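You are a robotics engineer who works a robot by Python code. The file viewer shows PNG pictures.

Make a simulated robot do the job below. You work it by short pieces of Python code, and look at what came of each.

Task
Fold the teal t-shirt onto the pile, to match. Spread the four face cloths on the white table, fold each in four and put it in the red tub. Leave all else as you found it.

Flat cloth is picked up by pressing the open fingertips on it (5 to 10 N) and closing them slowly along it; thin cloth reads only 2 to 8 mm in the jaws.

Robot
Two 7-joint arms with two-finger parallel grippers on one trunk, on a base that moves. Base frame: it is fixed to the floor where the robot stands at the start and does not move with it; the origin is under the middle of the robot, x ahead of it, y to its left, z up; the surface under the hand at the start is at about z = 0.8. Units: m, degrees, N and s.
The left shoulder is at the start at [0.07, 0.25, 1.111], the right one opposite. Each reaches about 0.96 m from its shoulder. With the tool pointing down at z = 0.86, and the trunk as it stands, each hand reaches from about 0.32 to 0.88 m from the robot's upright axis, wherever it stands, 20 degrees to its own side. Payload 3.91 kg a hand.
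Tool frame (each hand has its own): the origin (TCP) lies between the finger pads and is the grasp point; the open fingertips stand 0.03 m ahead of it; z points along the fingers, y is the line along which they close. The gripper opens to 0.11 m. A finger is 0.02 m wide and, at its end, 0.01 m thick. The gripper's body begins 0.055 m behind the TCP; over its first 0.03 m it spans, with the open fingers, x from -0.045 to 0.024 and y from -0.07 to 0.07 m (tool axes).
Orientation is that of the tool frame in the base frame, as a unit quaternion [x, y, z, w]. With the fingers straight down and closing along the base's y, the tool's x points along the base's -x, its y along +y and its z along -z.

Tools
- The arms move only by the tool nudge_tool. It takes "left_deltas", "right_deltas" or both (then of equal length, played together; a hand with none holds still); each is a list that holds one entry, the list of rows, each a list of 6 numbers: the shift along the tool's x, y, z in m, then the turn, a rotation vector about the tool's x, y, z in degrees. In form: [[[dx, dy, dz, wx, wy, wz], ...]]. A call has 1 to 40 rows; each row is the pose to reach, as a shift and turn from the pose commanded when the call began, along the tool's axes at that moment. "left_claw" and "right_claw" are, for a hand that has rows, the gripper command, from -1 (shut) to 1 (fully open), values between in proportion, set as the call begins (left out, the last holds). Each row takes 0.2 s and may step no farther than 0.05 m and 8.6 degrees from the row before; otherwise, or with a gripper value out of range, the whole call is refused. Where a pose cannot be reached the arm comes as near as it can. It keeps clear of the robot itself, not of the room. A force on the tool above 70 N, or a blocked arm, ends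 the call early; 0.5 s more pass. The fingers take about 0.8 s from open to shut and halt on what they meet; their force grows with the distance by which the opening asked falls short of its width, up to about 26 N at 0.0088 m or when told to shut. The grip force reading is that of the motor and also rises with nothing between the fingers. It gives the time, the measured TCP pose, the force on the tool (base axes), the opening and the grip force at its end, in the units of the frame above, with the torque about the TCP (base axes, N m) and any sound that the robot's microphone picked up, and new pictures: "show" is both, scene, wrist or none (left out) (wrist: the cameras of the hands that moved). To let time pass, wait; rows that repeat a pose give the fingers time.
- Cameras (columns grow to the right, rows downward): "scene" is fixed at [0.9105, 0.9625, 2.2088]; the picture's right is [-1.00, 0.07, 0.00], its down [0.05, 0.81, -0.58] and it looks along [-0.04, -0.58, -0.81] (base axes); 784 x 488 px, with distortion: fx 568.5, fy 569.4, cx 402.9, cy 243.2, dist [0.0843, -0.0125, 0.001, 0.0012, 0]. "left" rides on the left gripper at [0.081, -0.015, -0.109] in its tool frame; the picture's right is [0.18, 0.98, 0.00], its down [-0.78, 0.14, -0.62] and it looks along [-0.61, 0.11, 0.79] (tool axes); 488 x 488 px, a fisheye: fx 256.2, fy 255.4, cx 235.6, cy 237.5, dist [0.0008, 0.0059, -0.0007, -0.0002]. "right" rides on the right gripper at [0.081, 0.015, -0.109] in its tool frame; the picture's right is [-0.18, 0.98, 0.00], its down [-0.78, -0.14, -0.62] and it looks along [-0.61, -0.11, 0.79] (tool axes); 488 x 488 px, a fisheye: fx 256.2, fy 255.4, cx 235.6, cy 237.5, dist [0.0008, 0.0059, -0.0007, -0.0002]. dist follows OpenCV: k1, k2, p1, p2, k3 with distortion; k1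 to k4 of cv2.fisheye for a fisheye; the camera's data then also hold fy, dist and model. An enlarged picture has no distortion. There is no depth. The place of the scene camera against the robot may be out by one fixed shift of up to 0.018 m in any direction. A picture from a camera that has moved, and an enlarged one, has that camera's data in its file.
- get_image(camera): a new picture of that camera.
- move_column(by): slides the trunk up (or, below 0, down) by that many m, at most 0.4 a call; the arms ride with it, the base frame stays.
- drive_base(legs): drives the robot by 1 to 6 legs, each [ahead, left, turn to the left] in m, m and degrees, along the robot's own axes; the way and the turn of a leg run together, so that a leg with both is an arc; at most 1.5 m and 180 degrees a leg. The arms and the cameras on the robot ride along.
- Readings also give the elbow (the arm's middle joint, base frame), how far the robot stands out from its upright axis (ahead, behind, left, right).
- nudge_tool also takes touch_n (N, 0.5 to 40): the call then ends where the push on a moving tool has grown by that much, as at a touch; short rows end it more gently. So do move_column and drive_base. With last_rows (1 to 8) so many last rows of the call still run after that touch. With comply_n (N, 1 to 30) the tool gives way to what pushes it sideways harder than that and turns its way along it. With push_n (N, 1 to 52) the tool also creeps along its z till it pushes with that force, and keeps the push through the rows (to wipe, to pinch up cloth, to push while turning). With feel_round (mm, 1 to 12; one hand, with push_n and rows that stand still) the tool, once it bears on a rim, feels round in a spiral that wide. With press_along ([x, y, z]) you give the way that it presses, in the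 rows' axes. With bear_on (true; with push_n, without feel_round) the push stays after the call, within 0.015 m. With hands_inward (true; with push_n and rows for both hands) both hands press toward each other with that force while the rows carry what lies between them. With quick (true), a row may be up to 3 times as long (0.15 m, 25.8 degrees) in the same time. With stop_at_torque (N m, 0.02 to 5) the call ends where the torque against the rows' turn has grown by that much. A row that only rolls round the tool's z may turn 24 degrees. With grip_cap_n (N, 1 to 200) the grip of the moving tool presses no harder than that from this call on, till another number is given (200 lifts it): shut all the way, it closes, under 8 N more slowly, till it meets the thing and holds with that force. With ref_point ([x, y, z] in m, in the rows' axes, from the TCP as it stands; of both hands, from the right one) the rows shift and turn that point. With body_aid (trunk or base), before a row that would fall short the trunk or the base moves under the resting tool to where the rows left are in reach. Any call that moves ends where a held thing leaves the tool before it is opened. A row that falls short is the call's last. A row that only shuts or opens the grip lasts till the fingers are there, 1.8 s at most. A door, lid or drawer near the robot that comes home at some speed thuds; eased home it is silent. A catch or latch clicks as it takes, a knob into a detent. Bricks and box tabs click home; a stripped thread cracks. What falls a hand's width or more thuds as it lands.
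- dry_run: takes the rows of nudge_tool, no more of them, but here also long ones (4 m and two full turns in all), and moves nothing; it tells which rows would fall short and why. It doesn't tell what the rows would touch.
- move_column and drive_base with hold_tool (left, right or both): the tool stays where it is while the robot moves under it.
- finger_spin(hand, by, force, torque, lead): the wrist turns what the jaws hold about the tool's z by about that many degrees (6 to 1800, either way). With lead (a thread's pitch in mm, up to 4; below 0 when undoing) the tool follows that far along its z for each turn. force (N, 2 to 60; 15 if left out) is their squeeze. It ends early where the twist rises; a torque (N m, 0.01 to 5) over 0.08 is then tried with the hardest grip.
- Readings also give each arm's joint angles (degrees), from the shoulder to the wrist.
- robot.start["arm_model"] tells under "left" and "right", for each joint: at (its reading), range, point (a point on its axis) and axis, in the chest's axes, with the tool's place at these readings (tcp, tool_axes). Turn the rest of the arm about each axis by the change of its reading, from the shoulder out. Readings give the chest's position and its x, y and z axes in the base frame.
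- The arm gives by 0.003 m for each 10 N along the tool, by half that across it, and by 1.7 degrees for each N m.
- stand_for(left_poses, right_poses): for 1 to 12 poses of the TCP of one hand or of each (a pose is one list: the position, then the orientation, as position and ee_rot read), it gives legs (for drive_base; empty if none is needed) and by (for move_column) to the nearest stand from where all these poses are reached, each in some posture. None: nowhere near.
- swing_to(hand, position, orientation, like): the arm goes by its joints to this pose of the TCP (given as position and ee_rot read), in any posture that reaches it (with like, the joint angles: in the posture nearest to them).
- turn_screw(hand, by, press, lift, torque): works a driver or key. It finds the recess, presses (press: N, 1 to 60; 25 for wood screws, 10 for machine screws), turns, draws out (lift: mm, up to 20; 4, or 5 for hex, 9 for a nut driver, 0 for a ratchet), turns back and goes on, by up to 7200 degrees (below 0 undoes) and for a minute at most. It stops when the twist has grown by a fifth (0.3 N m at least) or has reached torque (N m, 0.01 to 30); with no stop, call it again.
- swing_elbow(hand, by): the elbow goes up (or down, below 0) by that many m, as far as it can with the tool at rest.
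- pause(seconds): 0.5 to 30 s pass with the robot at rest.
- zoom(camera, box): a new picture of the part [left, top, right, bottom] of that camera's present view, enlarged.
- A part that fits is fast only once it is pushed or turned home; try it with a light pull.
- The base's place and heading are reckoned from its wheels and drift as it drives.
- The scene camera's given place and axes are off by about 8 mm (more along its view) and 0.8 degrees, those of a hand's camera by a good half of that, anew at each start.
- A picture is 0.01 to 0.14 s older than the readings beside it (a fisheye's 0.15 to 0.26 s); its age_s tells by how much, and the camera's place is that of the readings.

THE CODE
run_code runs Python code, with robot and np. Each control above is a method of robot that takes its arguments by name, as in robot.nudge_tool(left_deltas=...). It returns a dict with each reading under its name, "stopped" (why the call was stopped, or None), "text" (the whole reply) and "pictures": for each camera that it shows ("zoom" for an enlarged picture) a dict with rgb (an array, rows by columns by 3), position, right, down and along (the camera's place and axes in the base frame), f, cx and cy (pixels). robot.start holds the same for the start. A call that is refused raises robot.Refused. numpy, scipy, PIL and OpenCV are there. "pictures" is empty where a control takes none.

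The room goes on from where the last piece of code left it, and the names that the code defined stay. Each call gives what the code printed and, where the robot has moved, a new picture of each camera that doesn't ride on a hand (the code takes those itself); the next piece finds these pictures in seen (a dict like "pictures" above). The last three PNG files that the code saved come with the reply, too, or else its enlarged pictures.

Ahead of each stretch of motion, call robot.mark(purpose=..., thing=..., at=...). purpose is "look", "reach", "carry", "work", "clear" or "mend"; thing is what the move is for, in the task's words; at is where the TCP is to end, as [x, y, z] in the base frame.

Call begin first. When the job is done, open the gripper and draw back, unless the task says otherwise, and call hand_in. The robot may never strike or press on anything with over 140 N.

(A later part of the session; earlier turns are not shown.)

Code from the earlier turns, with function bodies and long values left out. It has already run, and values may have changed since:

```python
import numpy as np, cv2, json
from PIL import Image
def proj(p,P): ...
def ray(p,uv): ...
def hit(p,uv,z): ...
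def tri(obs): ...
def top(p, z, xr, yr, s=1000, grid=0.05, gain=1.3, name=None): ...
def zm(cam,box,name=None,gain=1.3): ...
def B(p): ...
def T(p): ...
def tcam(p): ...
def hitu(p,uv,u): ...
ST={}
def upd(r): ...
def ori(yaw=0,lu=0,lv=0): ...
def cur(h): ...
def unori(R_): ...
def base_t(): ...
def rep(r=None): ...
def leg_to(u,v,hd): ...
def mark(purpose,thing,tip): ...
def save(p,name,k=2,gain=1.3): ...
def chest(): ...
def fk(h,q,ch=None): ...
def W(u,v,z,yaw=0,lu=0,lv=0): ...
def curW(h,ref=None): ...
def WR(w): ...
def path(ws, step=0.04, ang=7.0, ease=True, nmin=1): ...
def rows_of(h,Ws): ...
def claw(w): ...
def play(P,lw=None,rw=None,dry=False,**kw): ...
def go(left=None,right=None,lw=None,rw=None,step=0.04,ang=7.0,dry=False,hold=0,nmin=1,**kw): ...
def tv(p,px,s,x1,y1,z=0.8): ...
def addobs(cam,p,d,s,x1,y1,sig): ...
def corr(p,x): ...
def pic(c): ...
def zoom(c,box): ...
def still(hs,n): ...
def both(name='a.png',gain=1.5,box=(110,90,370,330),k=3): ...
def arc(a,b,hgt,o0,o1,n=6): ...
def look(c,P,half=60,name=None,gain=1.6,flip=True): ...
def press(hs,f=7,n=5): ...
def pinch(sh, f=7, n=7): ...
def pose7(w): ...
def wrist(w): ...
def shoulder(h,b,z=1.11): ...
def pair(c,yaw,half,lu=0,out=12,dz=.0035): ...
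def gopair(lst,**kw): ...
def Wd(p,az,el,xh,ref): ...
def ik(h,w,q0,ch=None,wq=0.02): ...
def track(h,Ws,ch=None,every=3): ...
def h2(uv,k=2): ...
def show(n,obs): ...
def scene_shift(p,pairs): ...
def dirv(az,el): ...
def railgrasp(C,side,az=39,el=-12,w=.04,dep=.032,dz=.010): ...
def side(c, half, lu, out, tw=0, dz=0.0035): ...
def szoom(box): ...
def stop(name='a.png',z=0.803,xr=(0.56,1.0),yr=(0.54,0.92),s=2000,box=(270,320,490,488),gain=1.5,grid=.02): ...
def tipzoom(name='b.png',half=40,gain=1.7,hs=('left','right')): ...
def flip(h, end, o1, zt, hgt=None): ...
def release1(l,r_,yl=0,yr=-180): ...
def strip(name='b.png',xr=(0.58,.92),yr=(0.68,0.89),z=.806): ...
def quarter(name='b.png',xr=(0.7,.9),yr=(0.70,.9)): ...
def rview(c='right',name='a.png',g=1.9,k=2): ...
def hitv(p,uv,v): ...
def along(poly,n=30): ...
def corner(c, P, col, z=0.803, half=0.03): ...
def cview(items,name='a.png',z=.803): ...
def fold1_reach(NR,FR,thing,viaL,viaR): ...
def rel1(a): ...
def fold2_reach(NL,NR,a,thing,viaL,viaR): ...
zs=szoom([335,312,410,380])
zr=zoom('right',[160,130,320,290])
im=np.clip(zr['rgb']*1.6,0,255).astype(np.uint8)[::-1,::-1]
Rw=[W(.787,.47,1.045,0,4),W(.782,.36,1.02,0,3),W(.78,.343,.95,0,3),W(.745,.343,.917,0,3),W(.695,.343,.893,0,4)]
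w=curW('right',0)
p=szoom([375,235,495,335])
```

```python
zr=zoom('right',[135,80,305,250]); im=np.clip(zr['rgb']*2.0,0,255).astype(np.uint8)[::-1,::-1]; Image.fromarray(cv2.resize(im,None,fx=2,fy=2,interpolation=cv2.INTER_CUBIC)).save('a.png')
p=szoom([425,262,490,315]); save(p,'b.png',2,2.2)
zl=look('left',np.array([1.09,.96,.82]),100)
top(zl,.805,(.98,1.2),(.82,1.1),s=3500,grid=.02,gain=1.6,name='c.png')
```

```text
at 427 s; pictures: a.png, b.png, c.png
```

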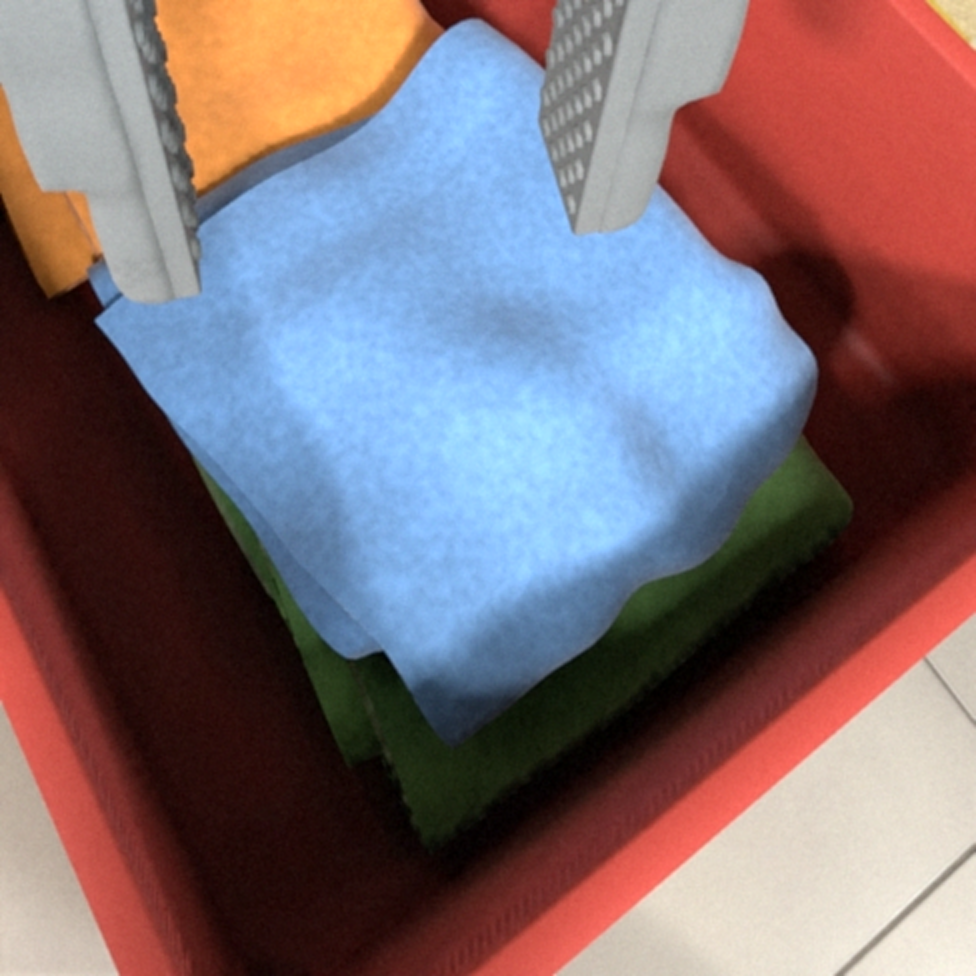

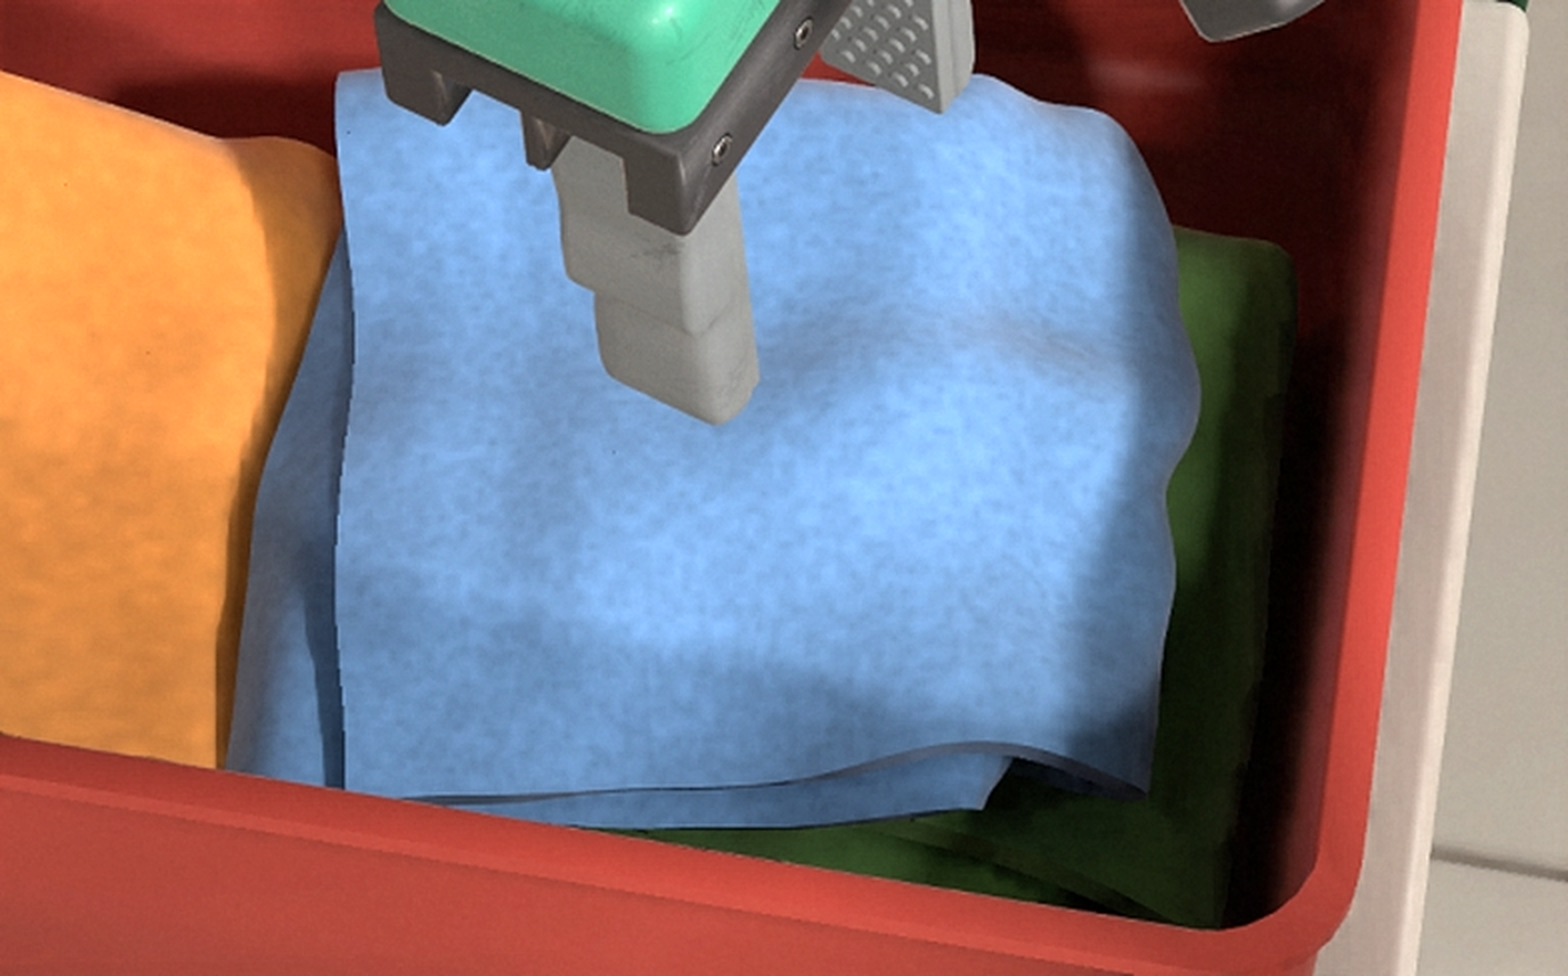

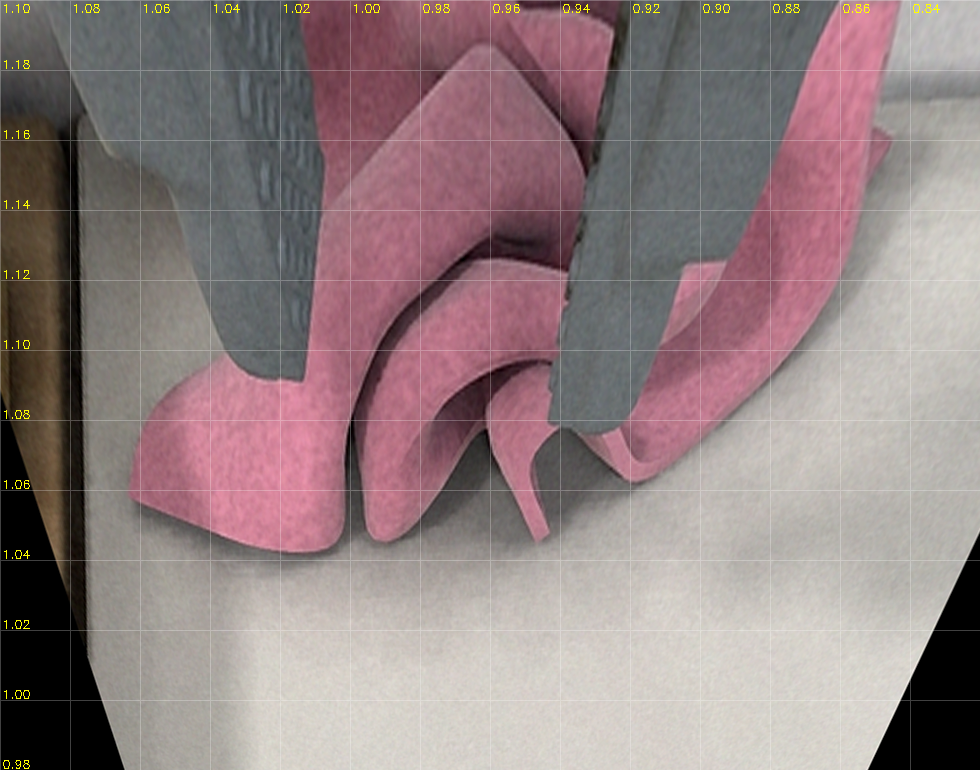

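```python
zl0=look('left',np.array([1.055,.95,.815]),35)
Lw=[W(1.0,.955,.885,5,-25,-2),W(1.022,.94,.852,14,-28,-6)]
Rw=[W(.68,.41,.975,-55,4,0),W(.69,.445,.975,-90,0,0)]
r=go(left=Lw,right=Rw,dry=True)
if 'short' not in r['text']:
    mark('reach','pink face cloth',[1.06,.95,.808]); r=go(left=Lw,right=Rw,rw=.032,ang=8); rep()
    zl1=look('left',np.array([1.055,.95,.815]),55)
    Image.fromarray(np.clip(np.hstack([zl0['rgb'],zl1['rgb']])*1.6,0,255).astype(np.uint8)).resize((1464,732),Image.BICUBIC).save('a.png')
    zr=look('right',np.array([.68,.39,.835]),62,'b.png',2.0)
```

```text
11 rows: every row is in reach
left tip [1.021  0.9415 0.8511] ori [ 13.9 -27.6  -6. ] F [-1.1  0.7  1.3] w 0.0302 gf 0.0 q [102.9, 29.6, -122.9, 77.1, 79.6, -53.1, 69.5] elb [0.64 1.13 1.18]
right tip [0.6899 0.4442 0.9755] ori [-89.8   0.4  -0.3] F [-0.8  0.1 -0.5] w 0.0322 gf 0.0 q [101.0, 58.2, -89.0, 122.4, -79.4, 95.4, -25.9] elb [0.51 0.12 1.16]
base [ 0.224  0.702 -0.5  ] chest z 1.1145 t 430.2
at 430 s; pictures: scene, a.png, b.png
```

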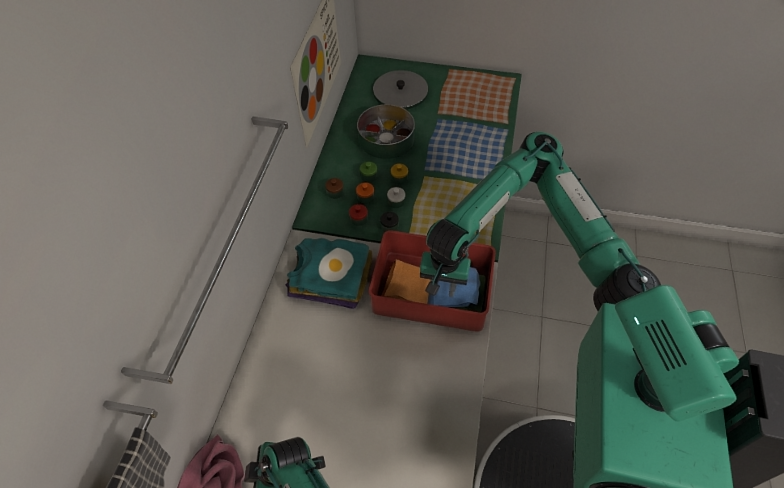

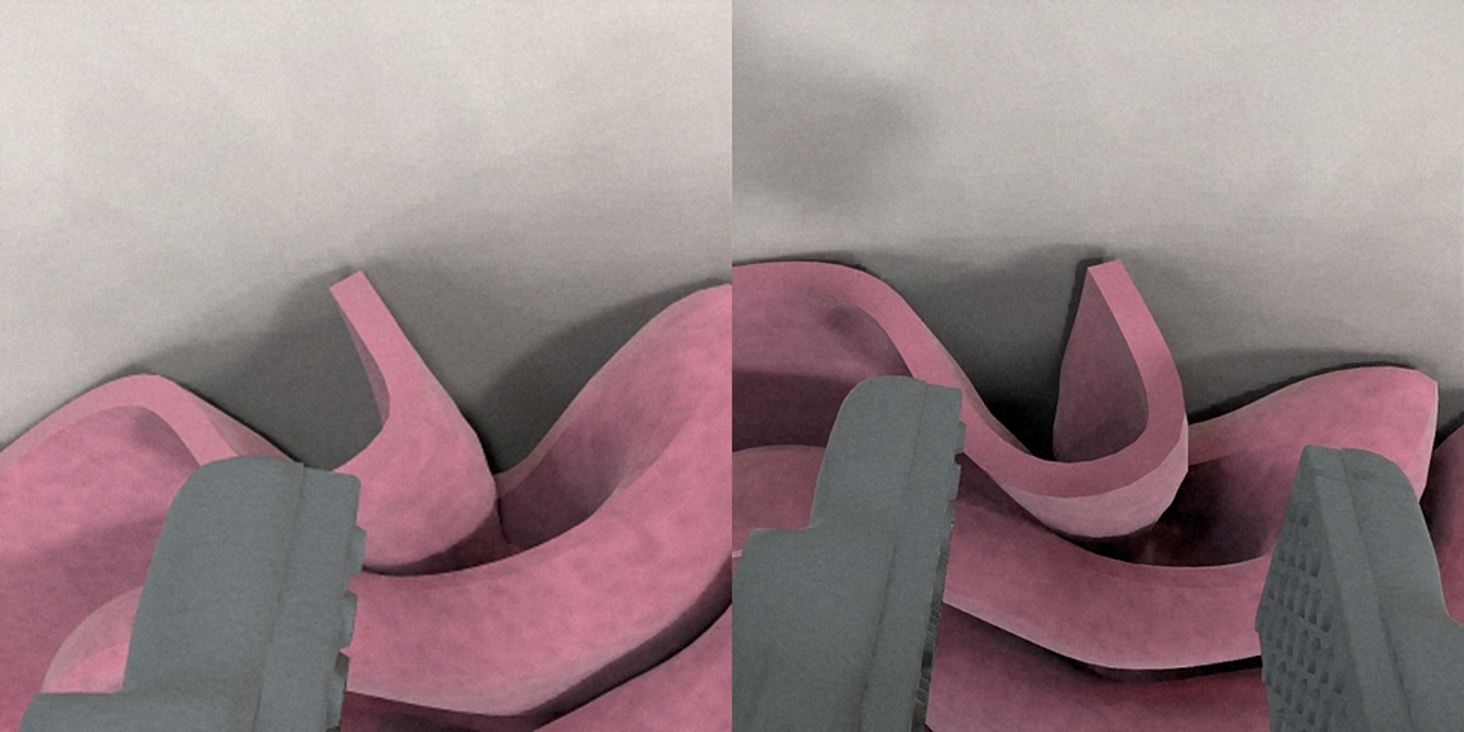

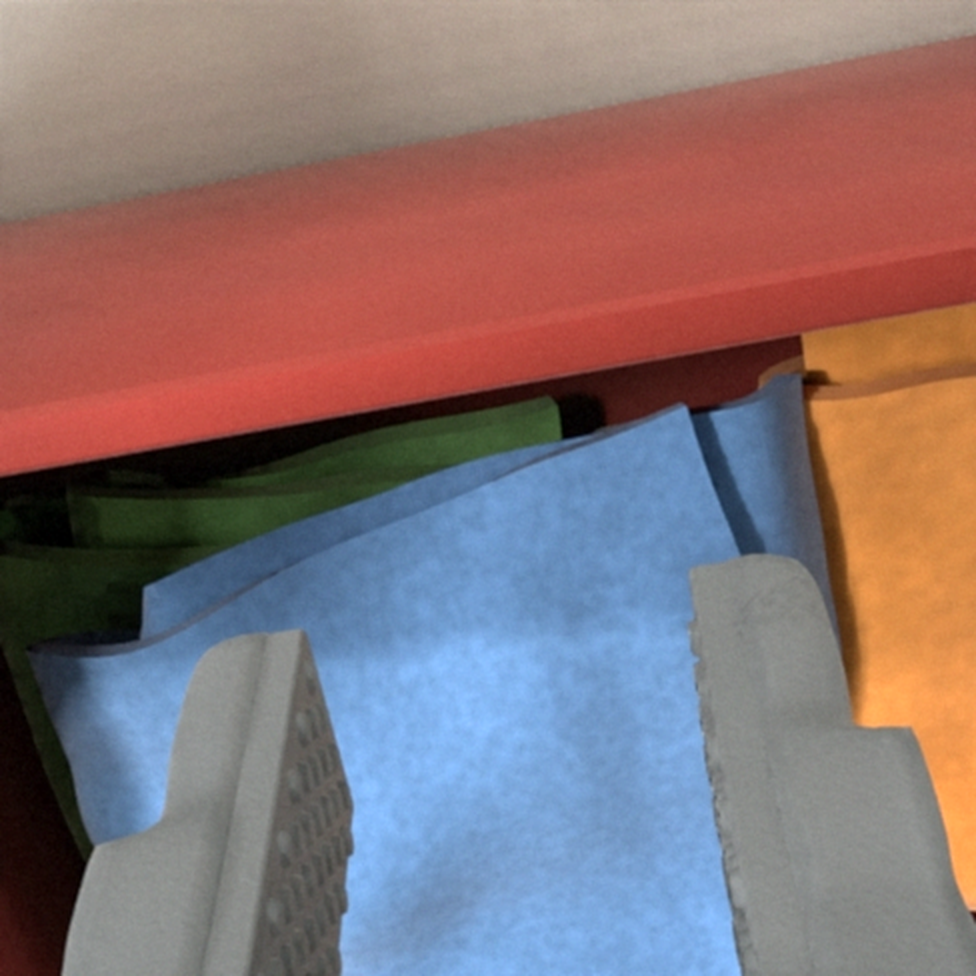

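```python
print(tri([(zl0,np.array([347,280])/1.5),(zl1,np.array([372,264])/1.5)]))
for n_,b,z in(('corner',(372,264),.802),('base1',(325,400),.801),('base2',(322,455),.801),('right loop',(120,265),.803),('right loop2',(280,400),.803),('left loop',(665,368),.803),('left base',(460,425),.801)):
    print(n_,hit(zl1,np.array(b)/1.5,z).round(4))
e0=np.array([(347,280),(385,345),(405,400),(385,450),(340,480)],float)/1.5
for b in((410,340),(435,400),(410,460),(335,480)):
    c=[(tri([(zl0,e),(zl1,np.array(b)/1.5)])) for e in along(e0)]; i=int(np.argmin([x[1][0] for x in c])); print(b,c[i][0].round(4),np.round(c[i][1],4))
print(zl0['position'],zl1['position'])
```

```text
(array([1.04660509, 0.94538059, 0.8038957 ]), [0.0008331419101021975, 0.0008331419101020373])
corner [1.0475 0.9461 0.802 ]
base1 [1.0779 0.9514 0.801 ]
base2 [1.0909 0.9559 0.801 ]
right loop [1.0621 0.9174 0.803 ]
right loop2 [1.0785 0.945  0.803 ]
left loop [1.046  0.9879 0.803 ]
left base [1.0736 0.9708 0.801 ]
(410, 340) [1.0404 0.9496 0.8174] [0. 0.]
(435, 400) [1.0396 0.9531 0.8253] [0. 0.]
(410, 460) [1.0464 0.9533 0.8295] [0. 0.]
(335, 480) [1.0538 0.9467 0.8303] [0.0001 0.0001]
[0.85046032 0.98990884 1.02690428] [0.90099531 0.8982175  0.93597481]
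at 430 s; pictures: none, as the robot has not moved
```

```python
g=np.array([1.059,.9485,.8105]); Gp=Wd(g,10,-45,[0,0,-1],10); print(Gp)
dG=WR(Gp).apply([0,0,1]); pre=Gp.copy(); pre[:3]-=.03*dG; pre[2]-=.004
r=go(left=[pre,Gp],dry=True)
if 'short' not in r['text']:
    r=go(left=[pre,Gp],lw=.02,step=.015,ang=6); rep()
    tipzoom('a.png',half=45,hs=('left',))
    r=play(still(['left'],2),lw=0,grip_cap_n=200); rep()
    tipzoom('b.png',half=45,hs=('left',))
```

```text
[  1.059        0.9485       0.8105      10.         -44.31634889
  -7.814168  ]
5 rows: every row is in reach
left tip [1.0595 0.9492 0.8104] ori [ 10.2 -44.3  -7.9] F [-2.3  0.9  2. ] w 0.0202 gf 0.0 q [96.2, 29.4, -124.1, 76.9, 49.7, -44.5, 87.6] elb [0.65 1.13 1.14]
right tip [0.6899 0.4443 0.9757] ori [-89.8   0.3  -0.2] F [-0.5 -0.2 -0.3] w 0.0322 gf 0.1 q [100.9, 58.2, -89.0, 122.4, -79.4, 95.4, -25.9] elb [0.51 0.12 1.16]
base [ 0.224  0.702 -0.5  ] chest z 1.1149 t 432.1
left tip [1.0593 0.9491 0.8104] ori [ 10.1 -44.5  -8. ] F [-1.7  0.7  1.8] w 0.0034 gf 7.4 q [96.0, 29.5, -123.8, 77.1, 49.2, -44.8, 87.7] elb [0.65 1.13 1.14]
right tip [0.69   0.4441 0.9755] ori [-89.8   0.3  -0.2] F [-0.5 -0.3 -0.3] w 0.0322 gf 0.0 q [101.0, 58.2, -89.0, 122.4, -79.4, 95.4, -25.9] elb [0.51 0.12 1.16]
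base [ 0.224  0.702 -0.5  ] chest z 1.1145 t 437.5
at 438 s; pictures: scene, a.png, b.png
```

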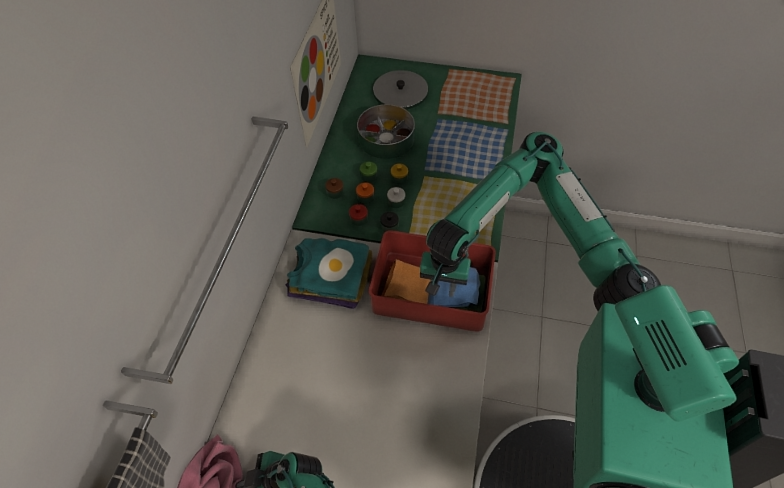

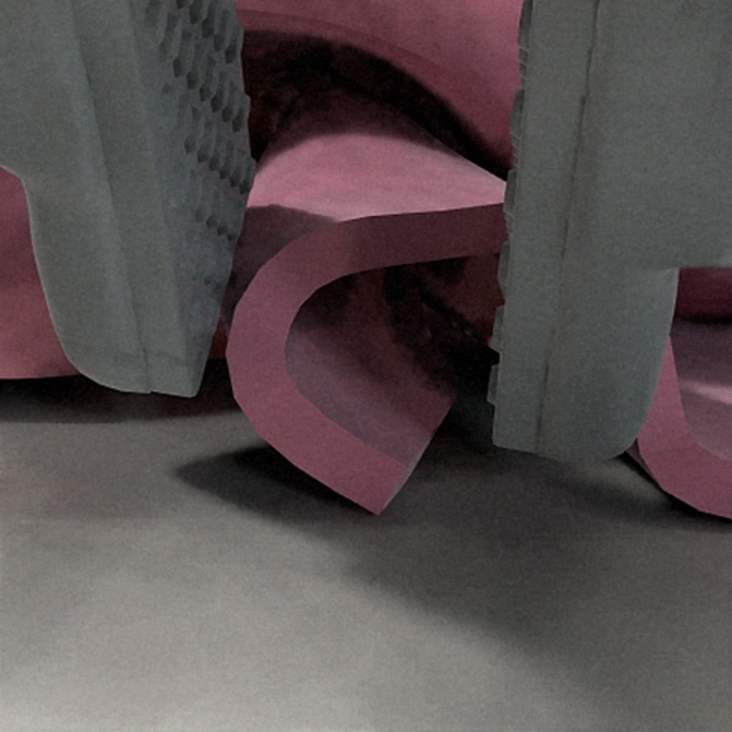

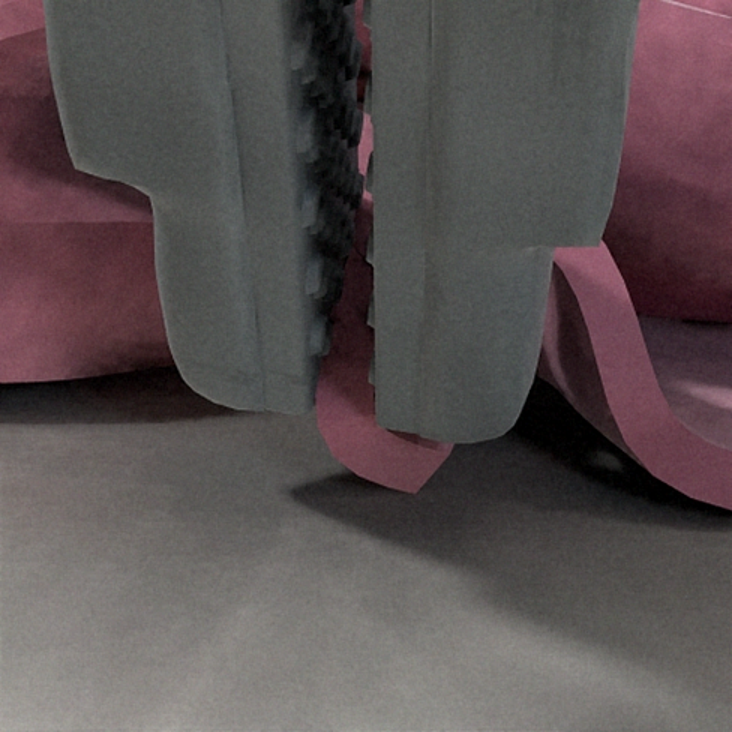

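```python
mark('work','pink face cloth',[.9,.77,1.165])
Lw=[W(1.035,.935,.85,8,-38,-3),W(.98,.88,.94,5,-24,10),W(.925,.81,1.07,2,-13,26),W(.90,.77,1.165,0,-10,35)]
r=go(left=Lw,dry=True)
r=go(left=Lw[:1],lw=0,step=.025); rep()
tipzoom('b.png',half=45,hs=('left',))
if ST['left_grip_width']>.002:
    r=go(left=Lw[1:],step=.035); rep()
    r=upd(robot.pause(seconds=1.0))
    rview('left','c.png',1.6)
    zs=szoom([270,335,390,455]); save(zs,'a.png',1.5,1.7)
```

```text
12 rows: every row is in reach
left tip [1.0346 0.934  0.8501] ori [  7.9 -37.9  -2.9] F [-1.6  0.4  1.4] w 0.0031 gf 6.5 q [101.4, 31.8, -122.8, 81.3, 64.5, -45.7, 75.7] elb [0.64 1.15 1.17]
right tip [0.69   0.4442 0.9753] ori [-89.8   0.4  -0.2] F [-0.3 -0.3 -0.3] w 0.0322 gf 0.0 q [100.8, 58.2, -89.1, 122.4, -79.5, 95.3, -25.9] elb [0.51 0.12 1.16]
base [ 0.224  0.702 -0.5  ] chest z 1.1157 t 438.6
left tip [0.8998 0.7695 1.1653] ori [  0.2 -10.2  34.9] F [-0.5 -0.2 -0.1] w 0.0028 gf 5.8 q [114.8, 33.6, -94.4, 80.7, 124.4, -69.3, 47.8] elb [0.61 1.15 1.26]
right tip [0.69   0.444  0.9755] ori [-89.8   0.3  -0.4] F [-0.2 -0.1 -0.2] w 0.0322 gf 0.0 q [100.9, 58.2, -89.1, 122.4, -79.5, 95.3, -25.9] elb [0.51 0.12 1.16]
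base [ 0.224  0.702 -0.5  ] chest z 1.115 t 441.4
at 444 s; pictures: scene, b.png, c.png, a.png
```

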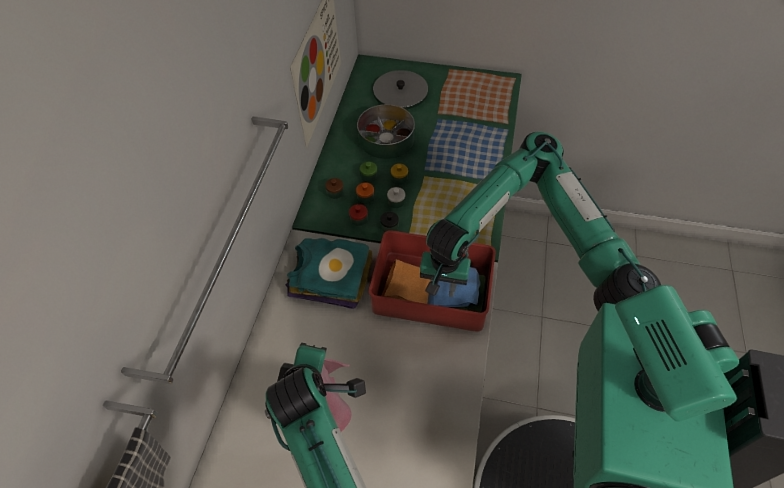

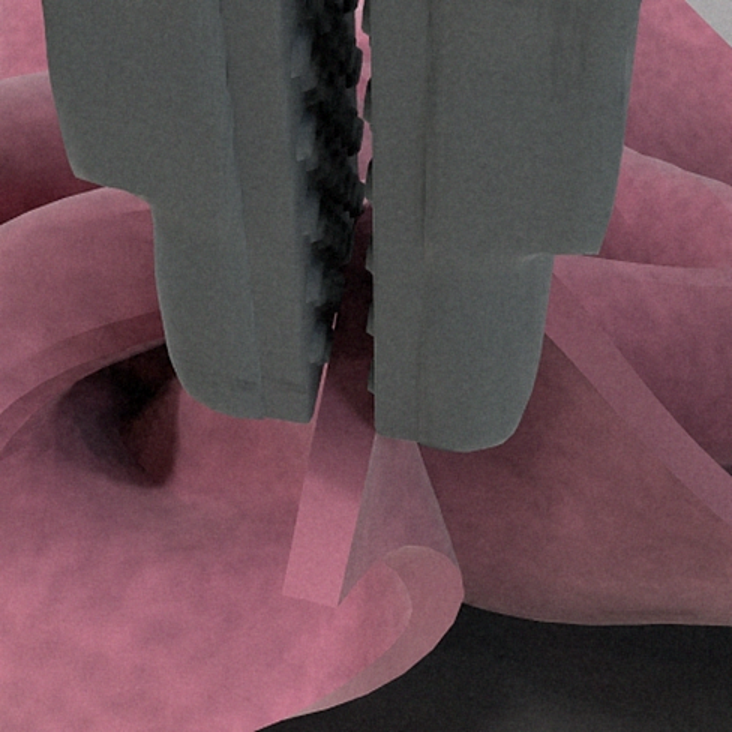

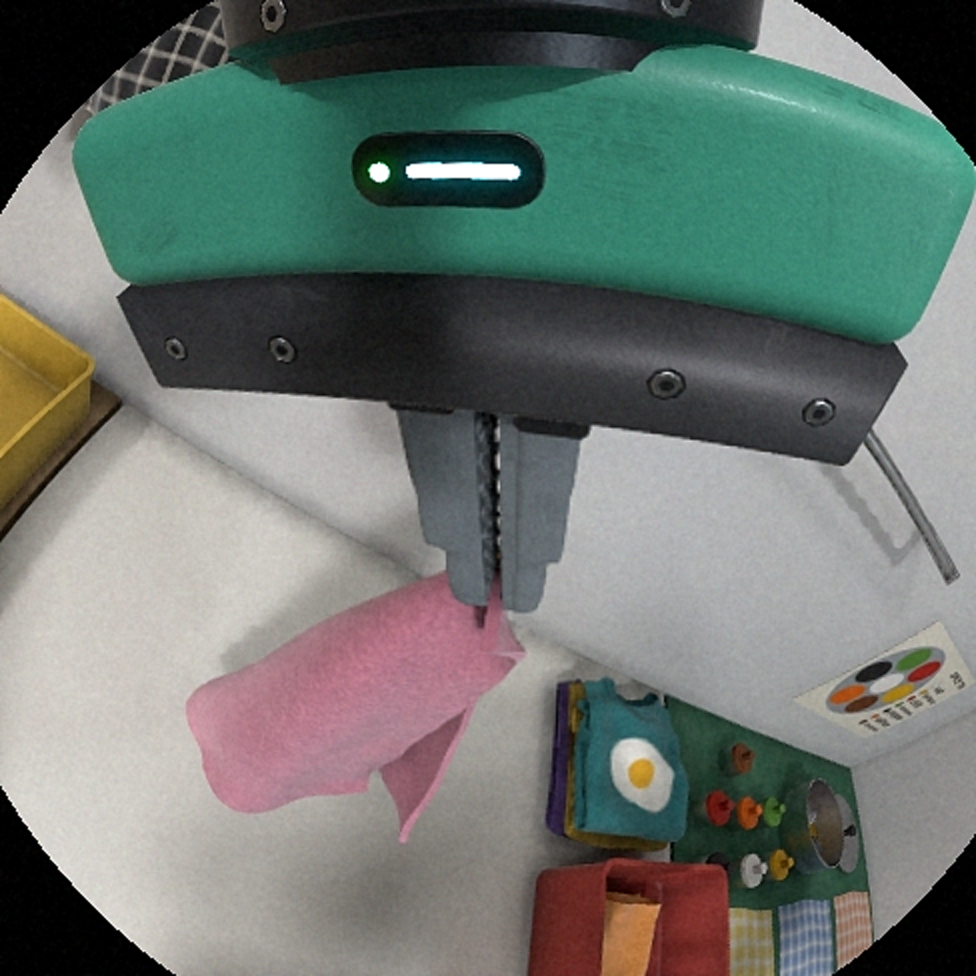

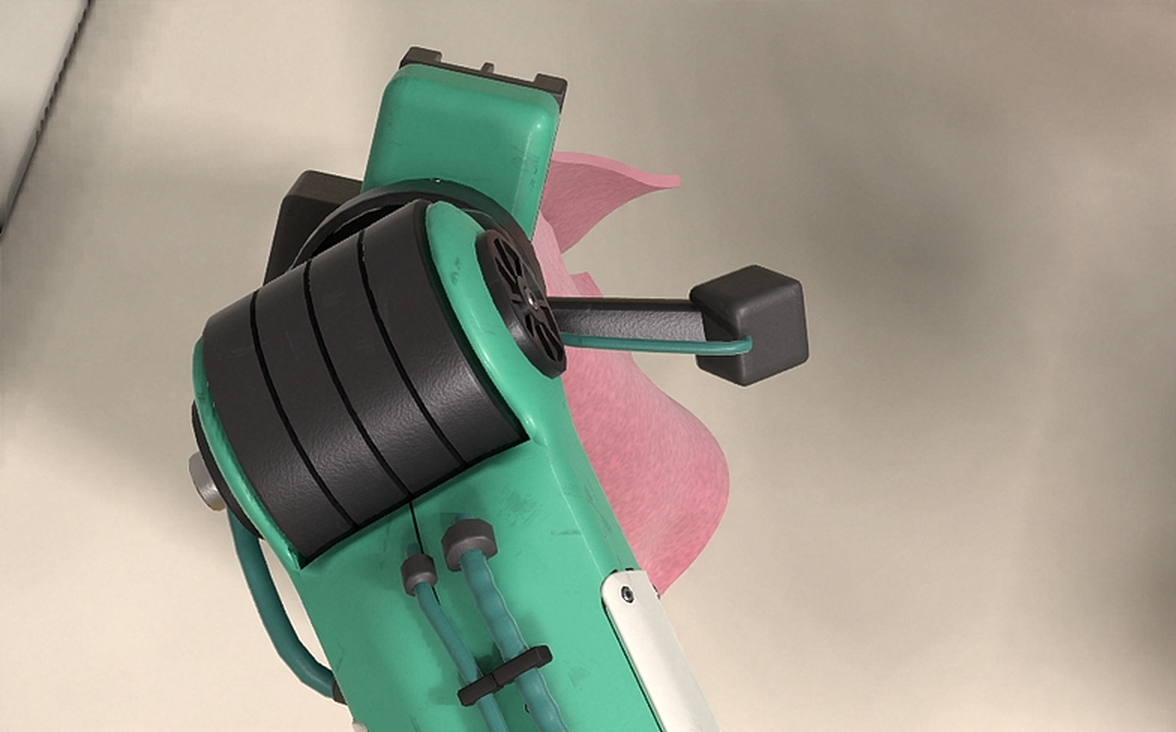

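```python
zs=szoom([305,345,365,405]); save(zs,'a.png',1.5,1.7)
zl=zoom('left',[205,50,405,250]); save(zl,'b.png',2,1.7)
pr_=pic('right'); print(proj(pr_,np.array([.85,.70,.94])))
save(pr_,'c.png',2,1.6)
```

```text
[-10000.           -120.94705405]
at 450 s; pictures: a.png, b.png, c.png
```

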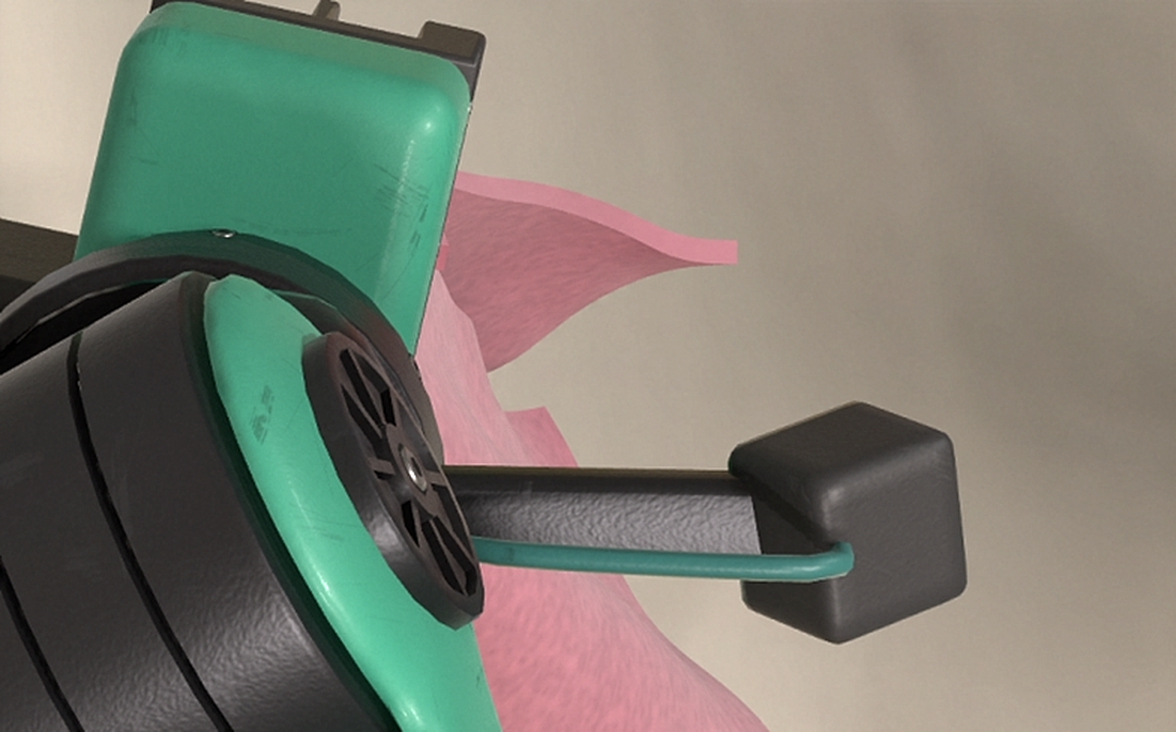

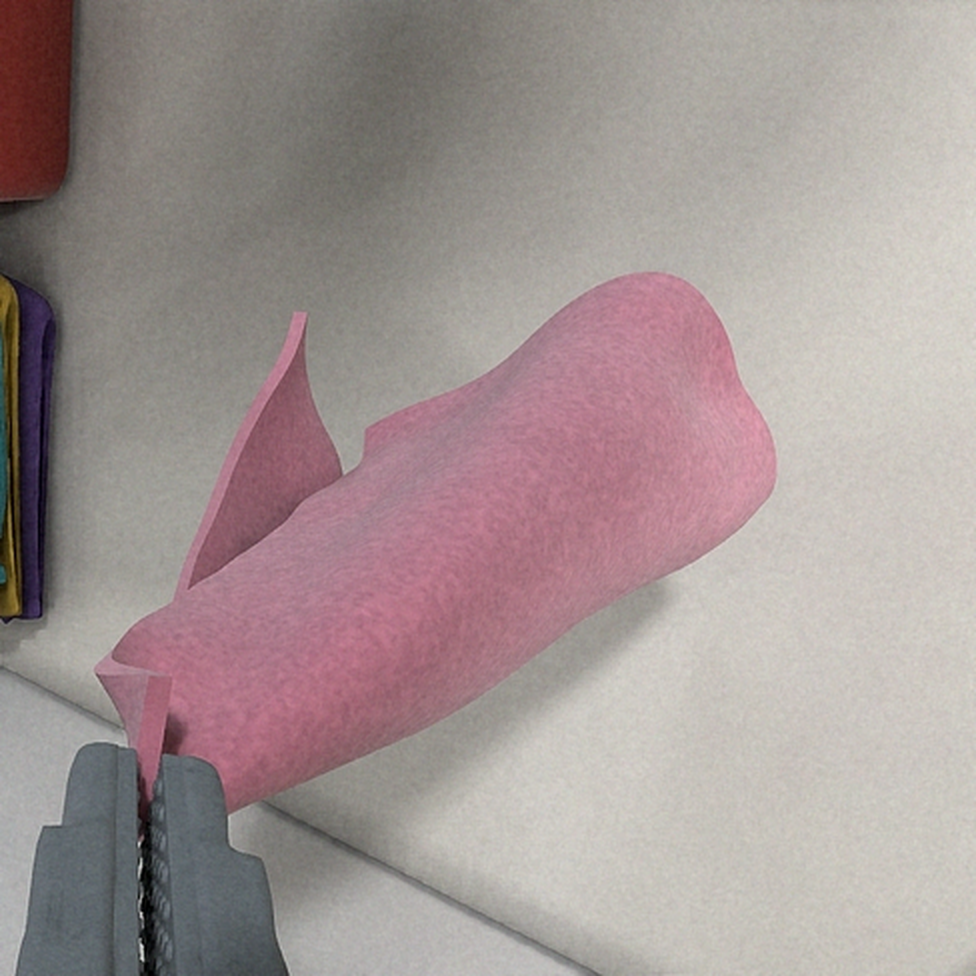

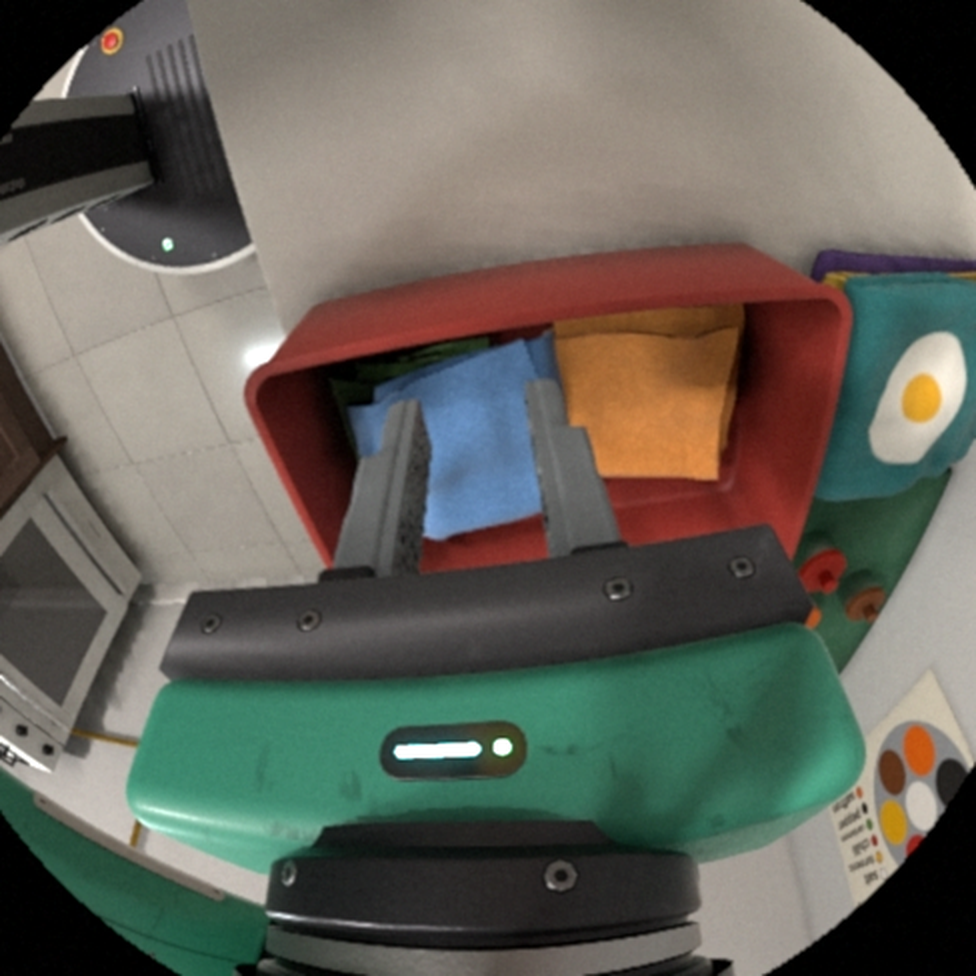

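```python
print(tri([(zs,np.array([737,252])/1.5),(zl,np.array([300,313])/2)]))
gp=cur('left')[0]
for z in(.93,.94,.95,.96,.97):
    X=hit(zl,np.array([300,313])/2,z); print(X.round(3),np.linalg.norm(X-gp).round(3),hit(zs,np.array([737,252])/1.5,z).round(3))
for b,z in(((305,345),.95),((315,405),.945),((343,470),.94),((365,430),.94)): print(b,hit(zl,np.array(b)/2,z).round(3))
```

```text
(array([0.89960077, 0.61012348, 0.80720203]), [0.002460589054818802, 0.002460589054819228])
[0.873 0.668 0.93 ] 0.257 [0.88  0.659 0.93 ]
[0.871 0.673 0.94 ] 0.247 [0.878 0.663 0.94 ]
[0.869 0.678 0.95 ] 0.236 [0.876 0.667 0.95 ]
[0.867 0.683 0.96 ] 0.225 [0.874 0.671 0.96 ]
[0.865 0.687 0.97 ] 0.215 [0.872 0.675 0.97 ]
(305, 345) [0.877 0.682 0.95 ]
(315, 405) [0.895 0.69  0.945]
(343, 470) [0.913 0.705 0.94 ]
(365, 430) [0.898 0.709 0.94 ]
at 450 s; pictures: none, as the robot has not moved
```

```python
D=np.array([.868,.679,.955]); az=22
dG=np.array([np.cos(np.radians(35))*np.cos(np.radians(az)),np.cos(np.radians(35))*np.sin(np.radians(az)),-np.sin(np.radians(35))])
tipG=D+np.array([.02,.008,.006]); G=Wd(tipG,az,-35,[0,0,1],az-180); pre=G.copy(); pre[:3]-=.07*dG
Rw=[W(.75,.56,1.0,-125,-28,-12),pre]
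r=go(right=Rw+[G],dry=True)
if 'short' not in r['text']:
    mark('reach','pink face cloth',tipG); r=go(right=Rw,rw=.032,ang=8); rep()
    zr=look('right',D,80,'a.png',1.6); zl=look('left',D,50,'b.png',1.7)
    print(proj(zr,D)*2,proj(zl,D)*2)
```

```text
16 rows: every row is in reach
left tip [0.8999 0.7707 1.1647] ori [  0.2 -10.2  34.9] F [-0.7 -0.6  0.1] w 0.0028 gf 6.2 q [114.9, 33.7, -94.3, 80.7, 124.3, -69.3, 47.9] elb [0.61 1.15 1.26]
right tip [0.8353 0.6664 1.0014] ori [-157.9  -51.1  -20.6] F [1.1 0.7 0.5] w 0.0322 gf 0.2 q [87.7, 35.7, -84.9, 123.0, -141.0, 72.1, 71.4] elb [0.62 0.23 1.1 ]
base [ 0.224  0.702 -0.5  ] chest z 1.1144 t 453.7
[485.88205454 528.46974383] [438.62519564 595.80180295]
at 454 s; pictures: scene, a.png, b.png
```

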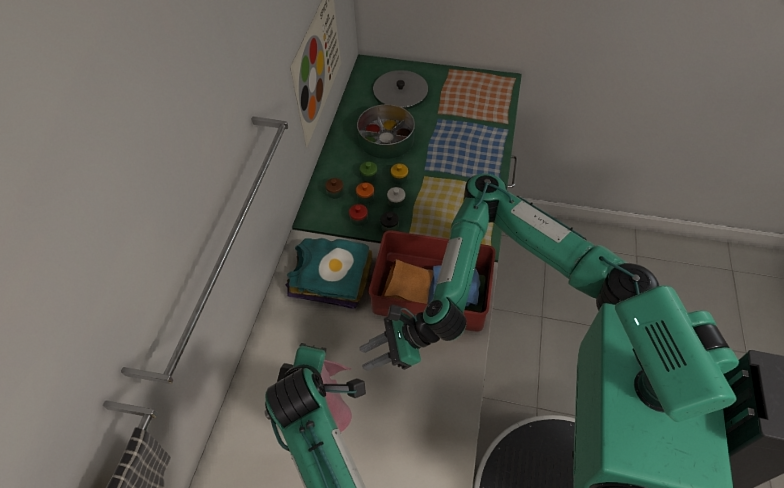

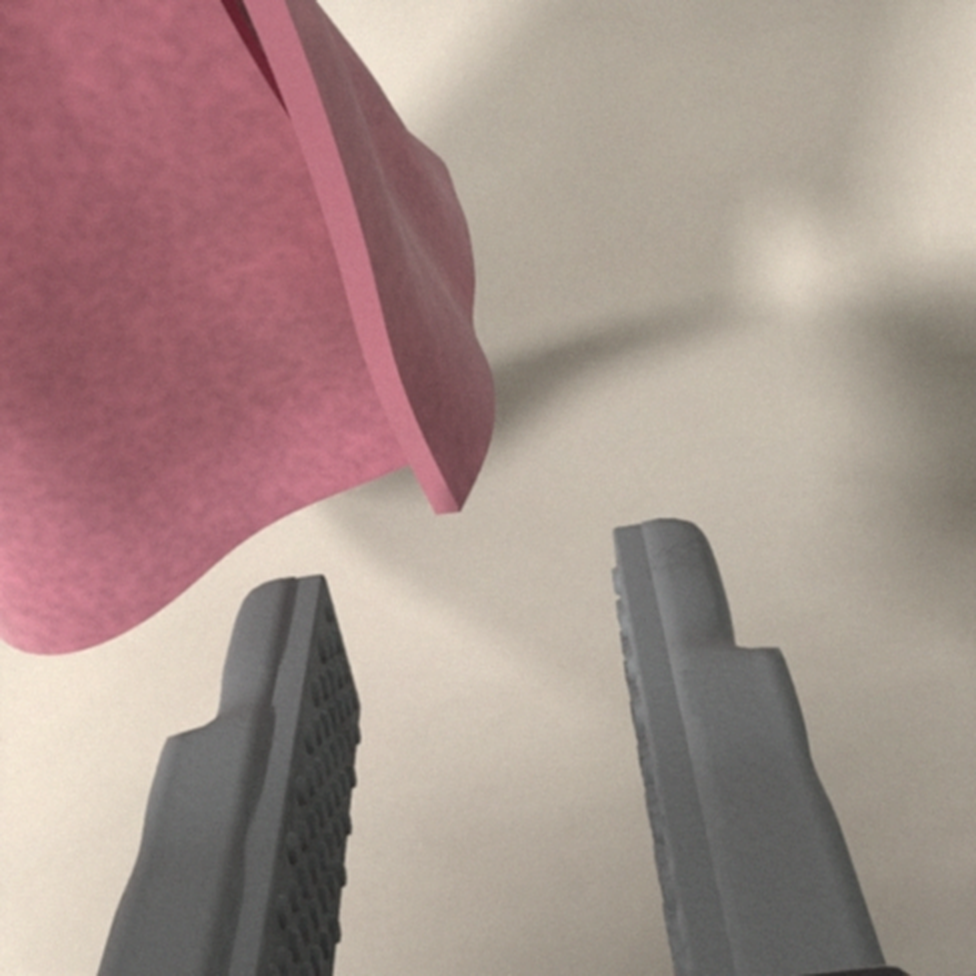

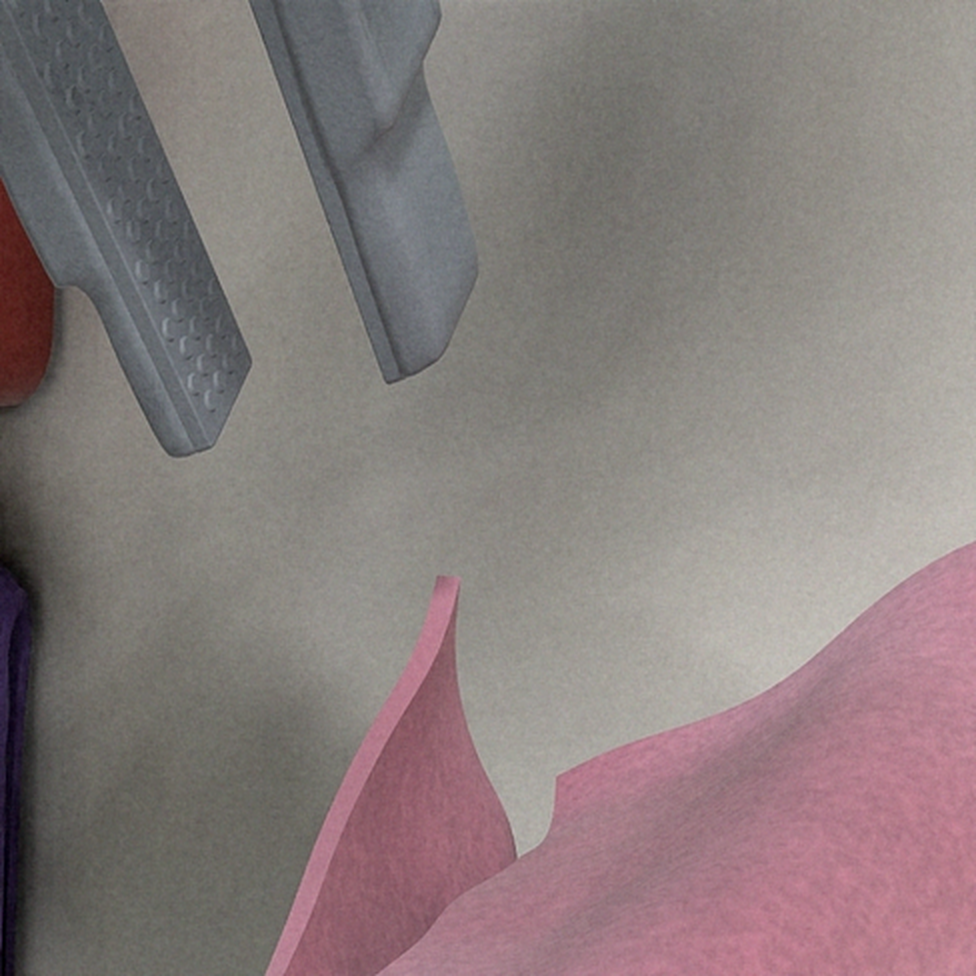

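```python
D,e=tri([(zr,np.array([449,512])/2),(zl,np.array([449,577])/2)]); print(D,e)
eu=np.array([(449,577),(435,635),(400,695),(360,765),(320,855),(275,970)],float)/2
for b in((405,430),(375,350),(340,230)):
    c=[(tri([(zl,e),(zr,np.array(b)/2)])) for e in along(eu)]; i=int(np.argmin([x[1][0] for x in c])); print('up',b,c[i][0].round(4),np.round(c[i][1],4))
el=np.array([(458,580),(456,660),(470,735),(500,800),(517,855)],float)/2
for b in((480,465),(494,400),(475,335)):
    c=[(tri([(zl,e),(zr,np.array(b)/2)])) for e in along(el)]; i=int(np.argmin([x[1][0] for x in c])); print('low',b,c[i][0].round(4),np.round(c[i][1],4))
print(np.linalg.norm(D-cur('left')[0]))
```

```text
[0.8644129  0.68356506 0.96302731] [0.0013428842123980472, 0.0013428842123977955]
up (405, 430) [0.8712 0.6896 0.9759] [0.0001 0.0001]
up (375, 350) [0.8753 0.6929 0.9888] [0.0001 0.0001]
up (340, 230) [0.8819 0.6964 1.0046] [0. 0.]
low (480, 465) [0.882  0.6848 0.9482] [0. 0.]
low (494, 400) [0.9059 0.6917 0.9273] [0. 0.]
low (475, 335) [0.9168 0.6992 0.9276] [0.0014 0.0014]
0.22257397782227298
at 454 s; pictures: none, as the robot has not moved
```

```python
G2=Wd(np.array([.8845,.690,.961]),21,-35,[0,0,1],-159)
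r=go(right=[G2],step=.025)
r=play(still(['right'],2),rw=0); rep()
zr=look('right',D,75,'c.png',1.7)
if ST['right_grip_width']>.0015:
    Lw=[W(.903,.78,1.158,-28,-10,31),W(.908,.80,1.148,-62,-10,26),W(.915,.821,1.13,-90,-10,22)]
    Rw=[W(.89,.65,1.0,-140,-40,-22),W(.903,.623,1.06,-112,-24,-21),W(.915,.619,1.134,-90,-10,-20)]
    r=go(left=Lw,right=Rw,dry=True)
    if 'short' not in r['text']:
        mark('work','pink face cloth',[.915,.619,1.134])
        r=go(left=Lw,right=Rw,step=.03); rep()
        both('a.png',box=(0,0,488,488),k=1.6)
        p=szoom([230,270,410,450]); save(p,'b.png',1.5,1.7)
```

```text
left tip [0.9002 0.7709 1.1646] ori [  0.2 -10.2  35. ] F [-0.4 -0.3  0.3] w 0.0028 gf 5.3 q [114.8, 33.7, -94.3, 80.7, 124.3, -69.3, 47.8] elb [0.61 1.15 1.26]
right tip [0.8851 0.6895 0.9608] ori [-159.   -51.3  -19.6] F [0.6 0.8 0.4] w 0.0028 gf 26.6 q [83.6, 30.7, -86.5, 113.0, -145.4, 67.9, 70.0] elb [0.64 0.26 1.08]
base [ 0.224  0.702 -0.5  ] chest z 1.1145 t 456.0
15 rows: every row is in reach
left tip [0.9146 0.8207 1.13  ] ori [-89.9 -10.2  21.8] F [-0.6  0.   0.6] w 0.0028 gf 5.8 q [109.8, 33.5, -88.6, 78.9, 110.9, -81.8, -41.5] elb [0.62 1.15 1.23]
right tip [0.914  0.6188 1.1338] ori [-90.1 -10.1 -20.1] F [-0.5 -0.2 -0.6] w 0.0025 gf 25.7 q [105.6, 27.3, -80.7, 76.3, -75.5, 86.8, -38.1] elb [0.64 0.28 1.22]
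base [ 0.224  0.702 -0.5  ] chest z 1.1154 t 459.5
at 462 s; pictures: scene, c.png, a.png, b.png
```

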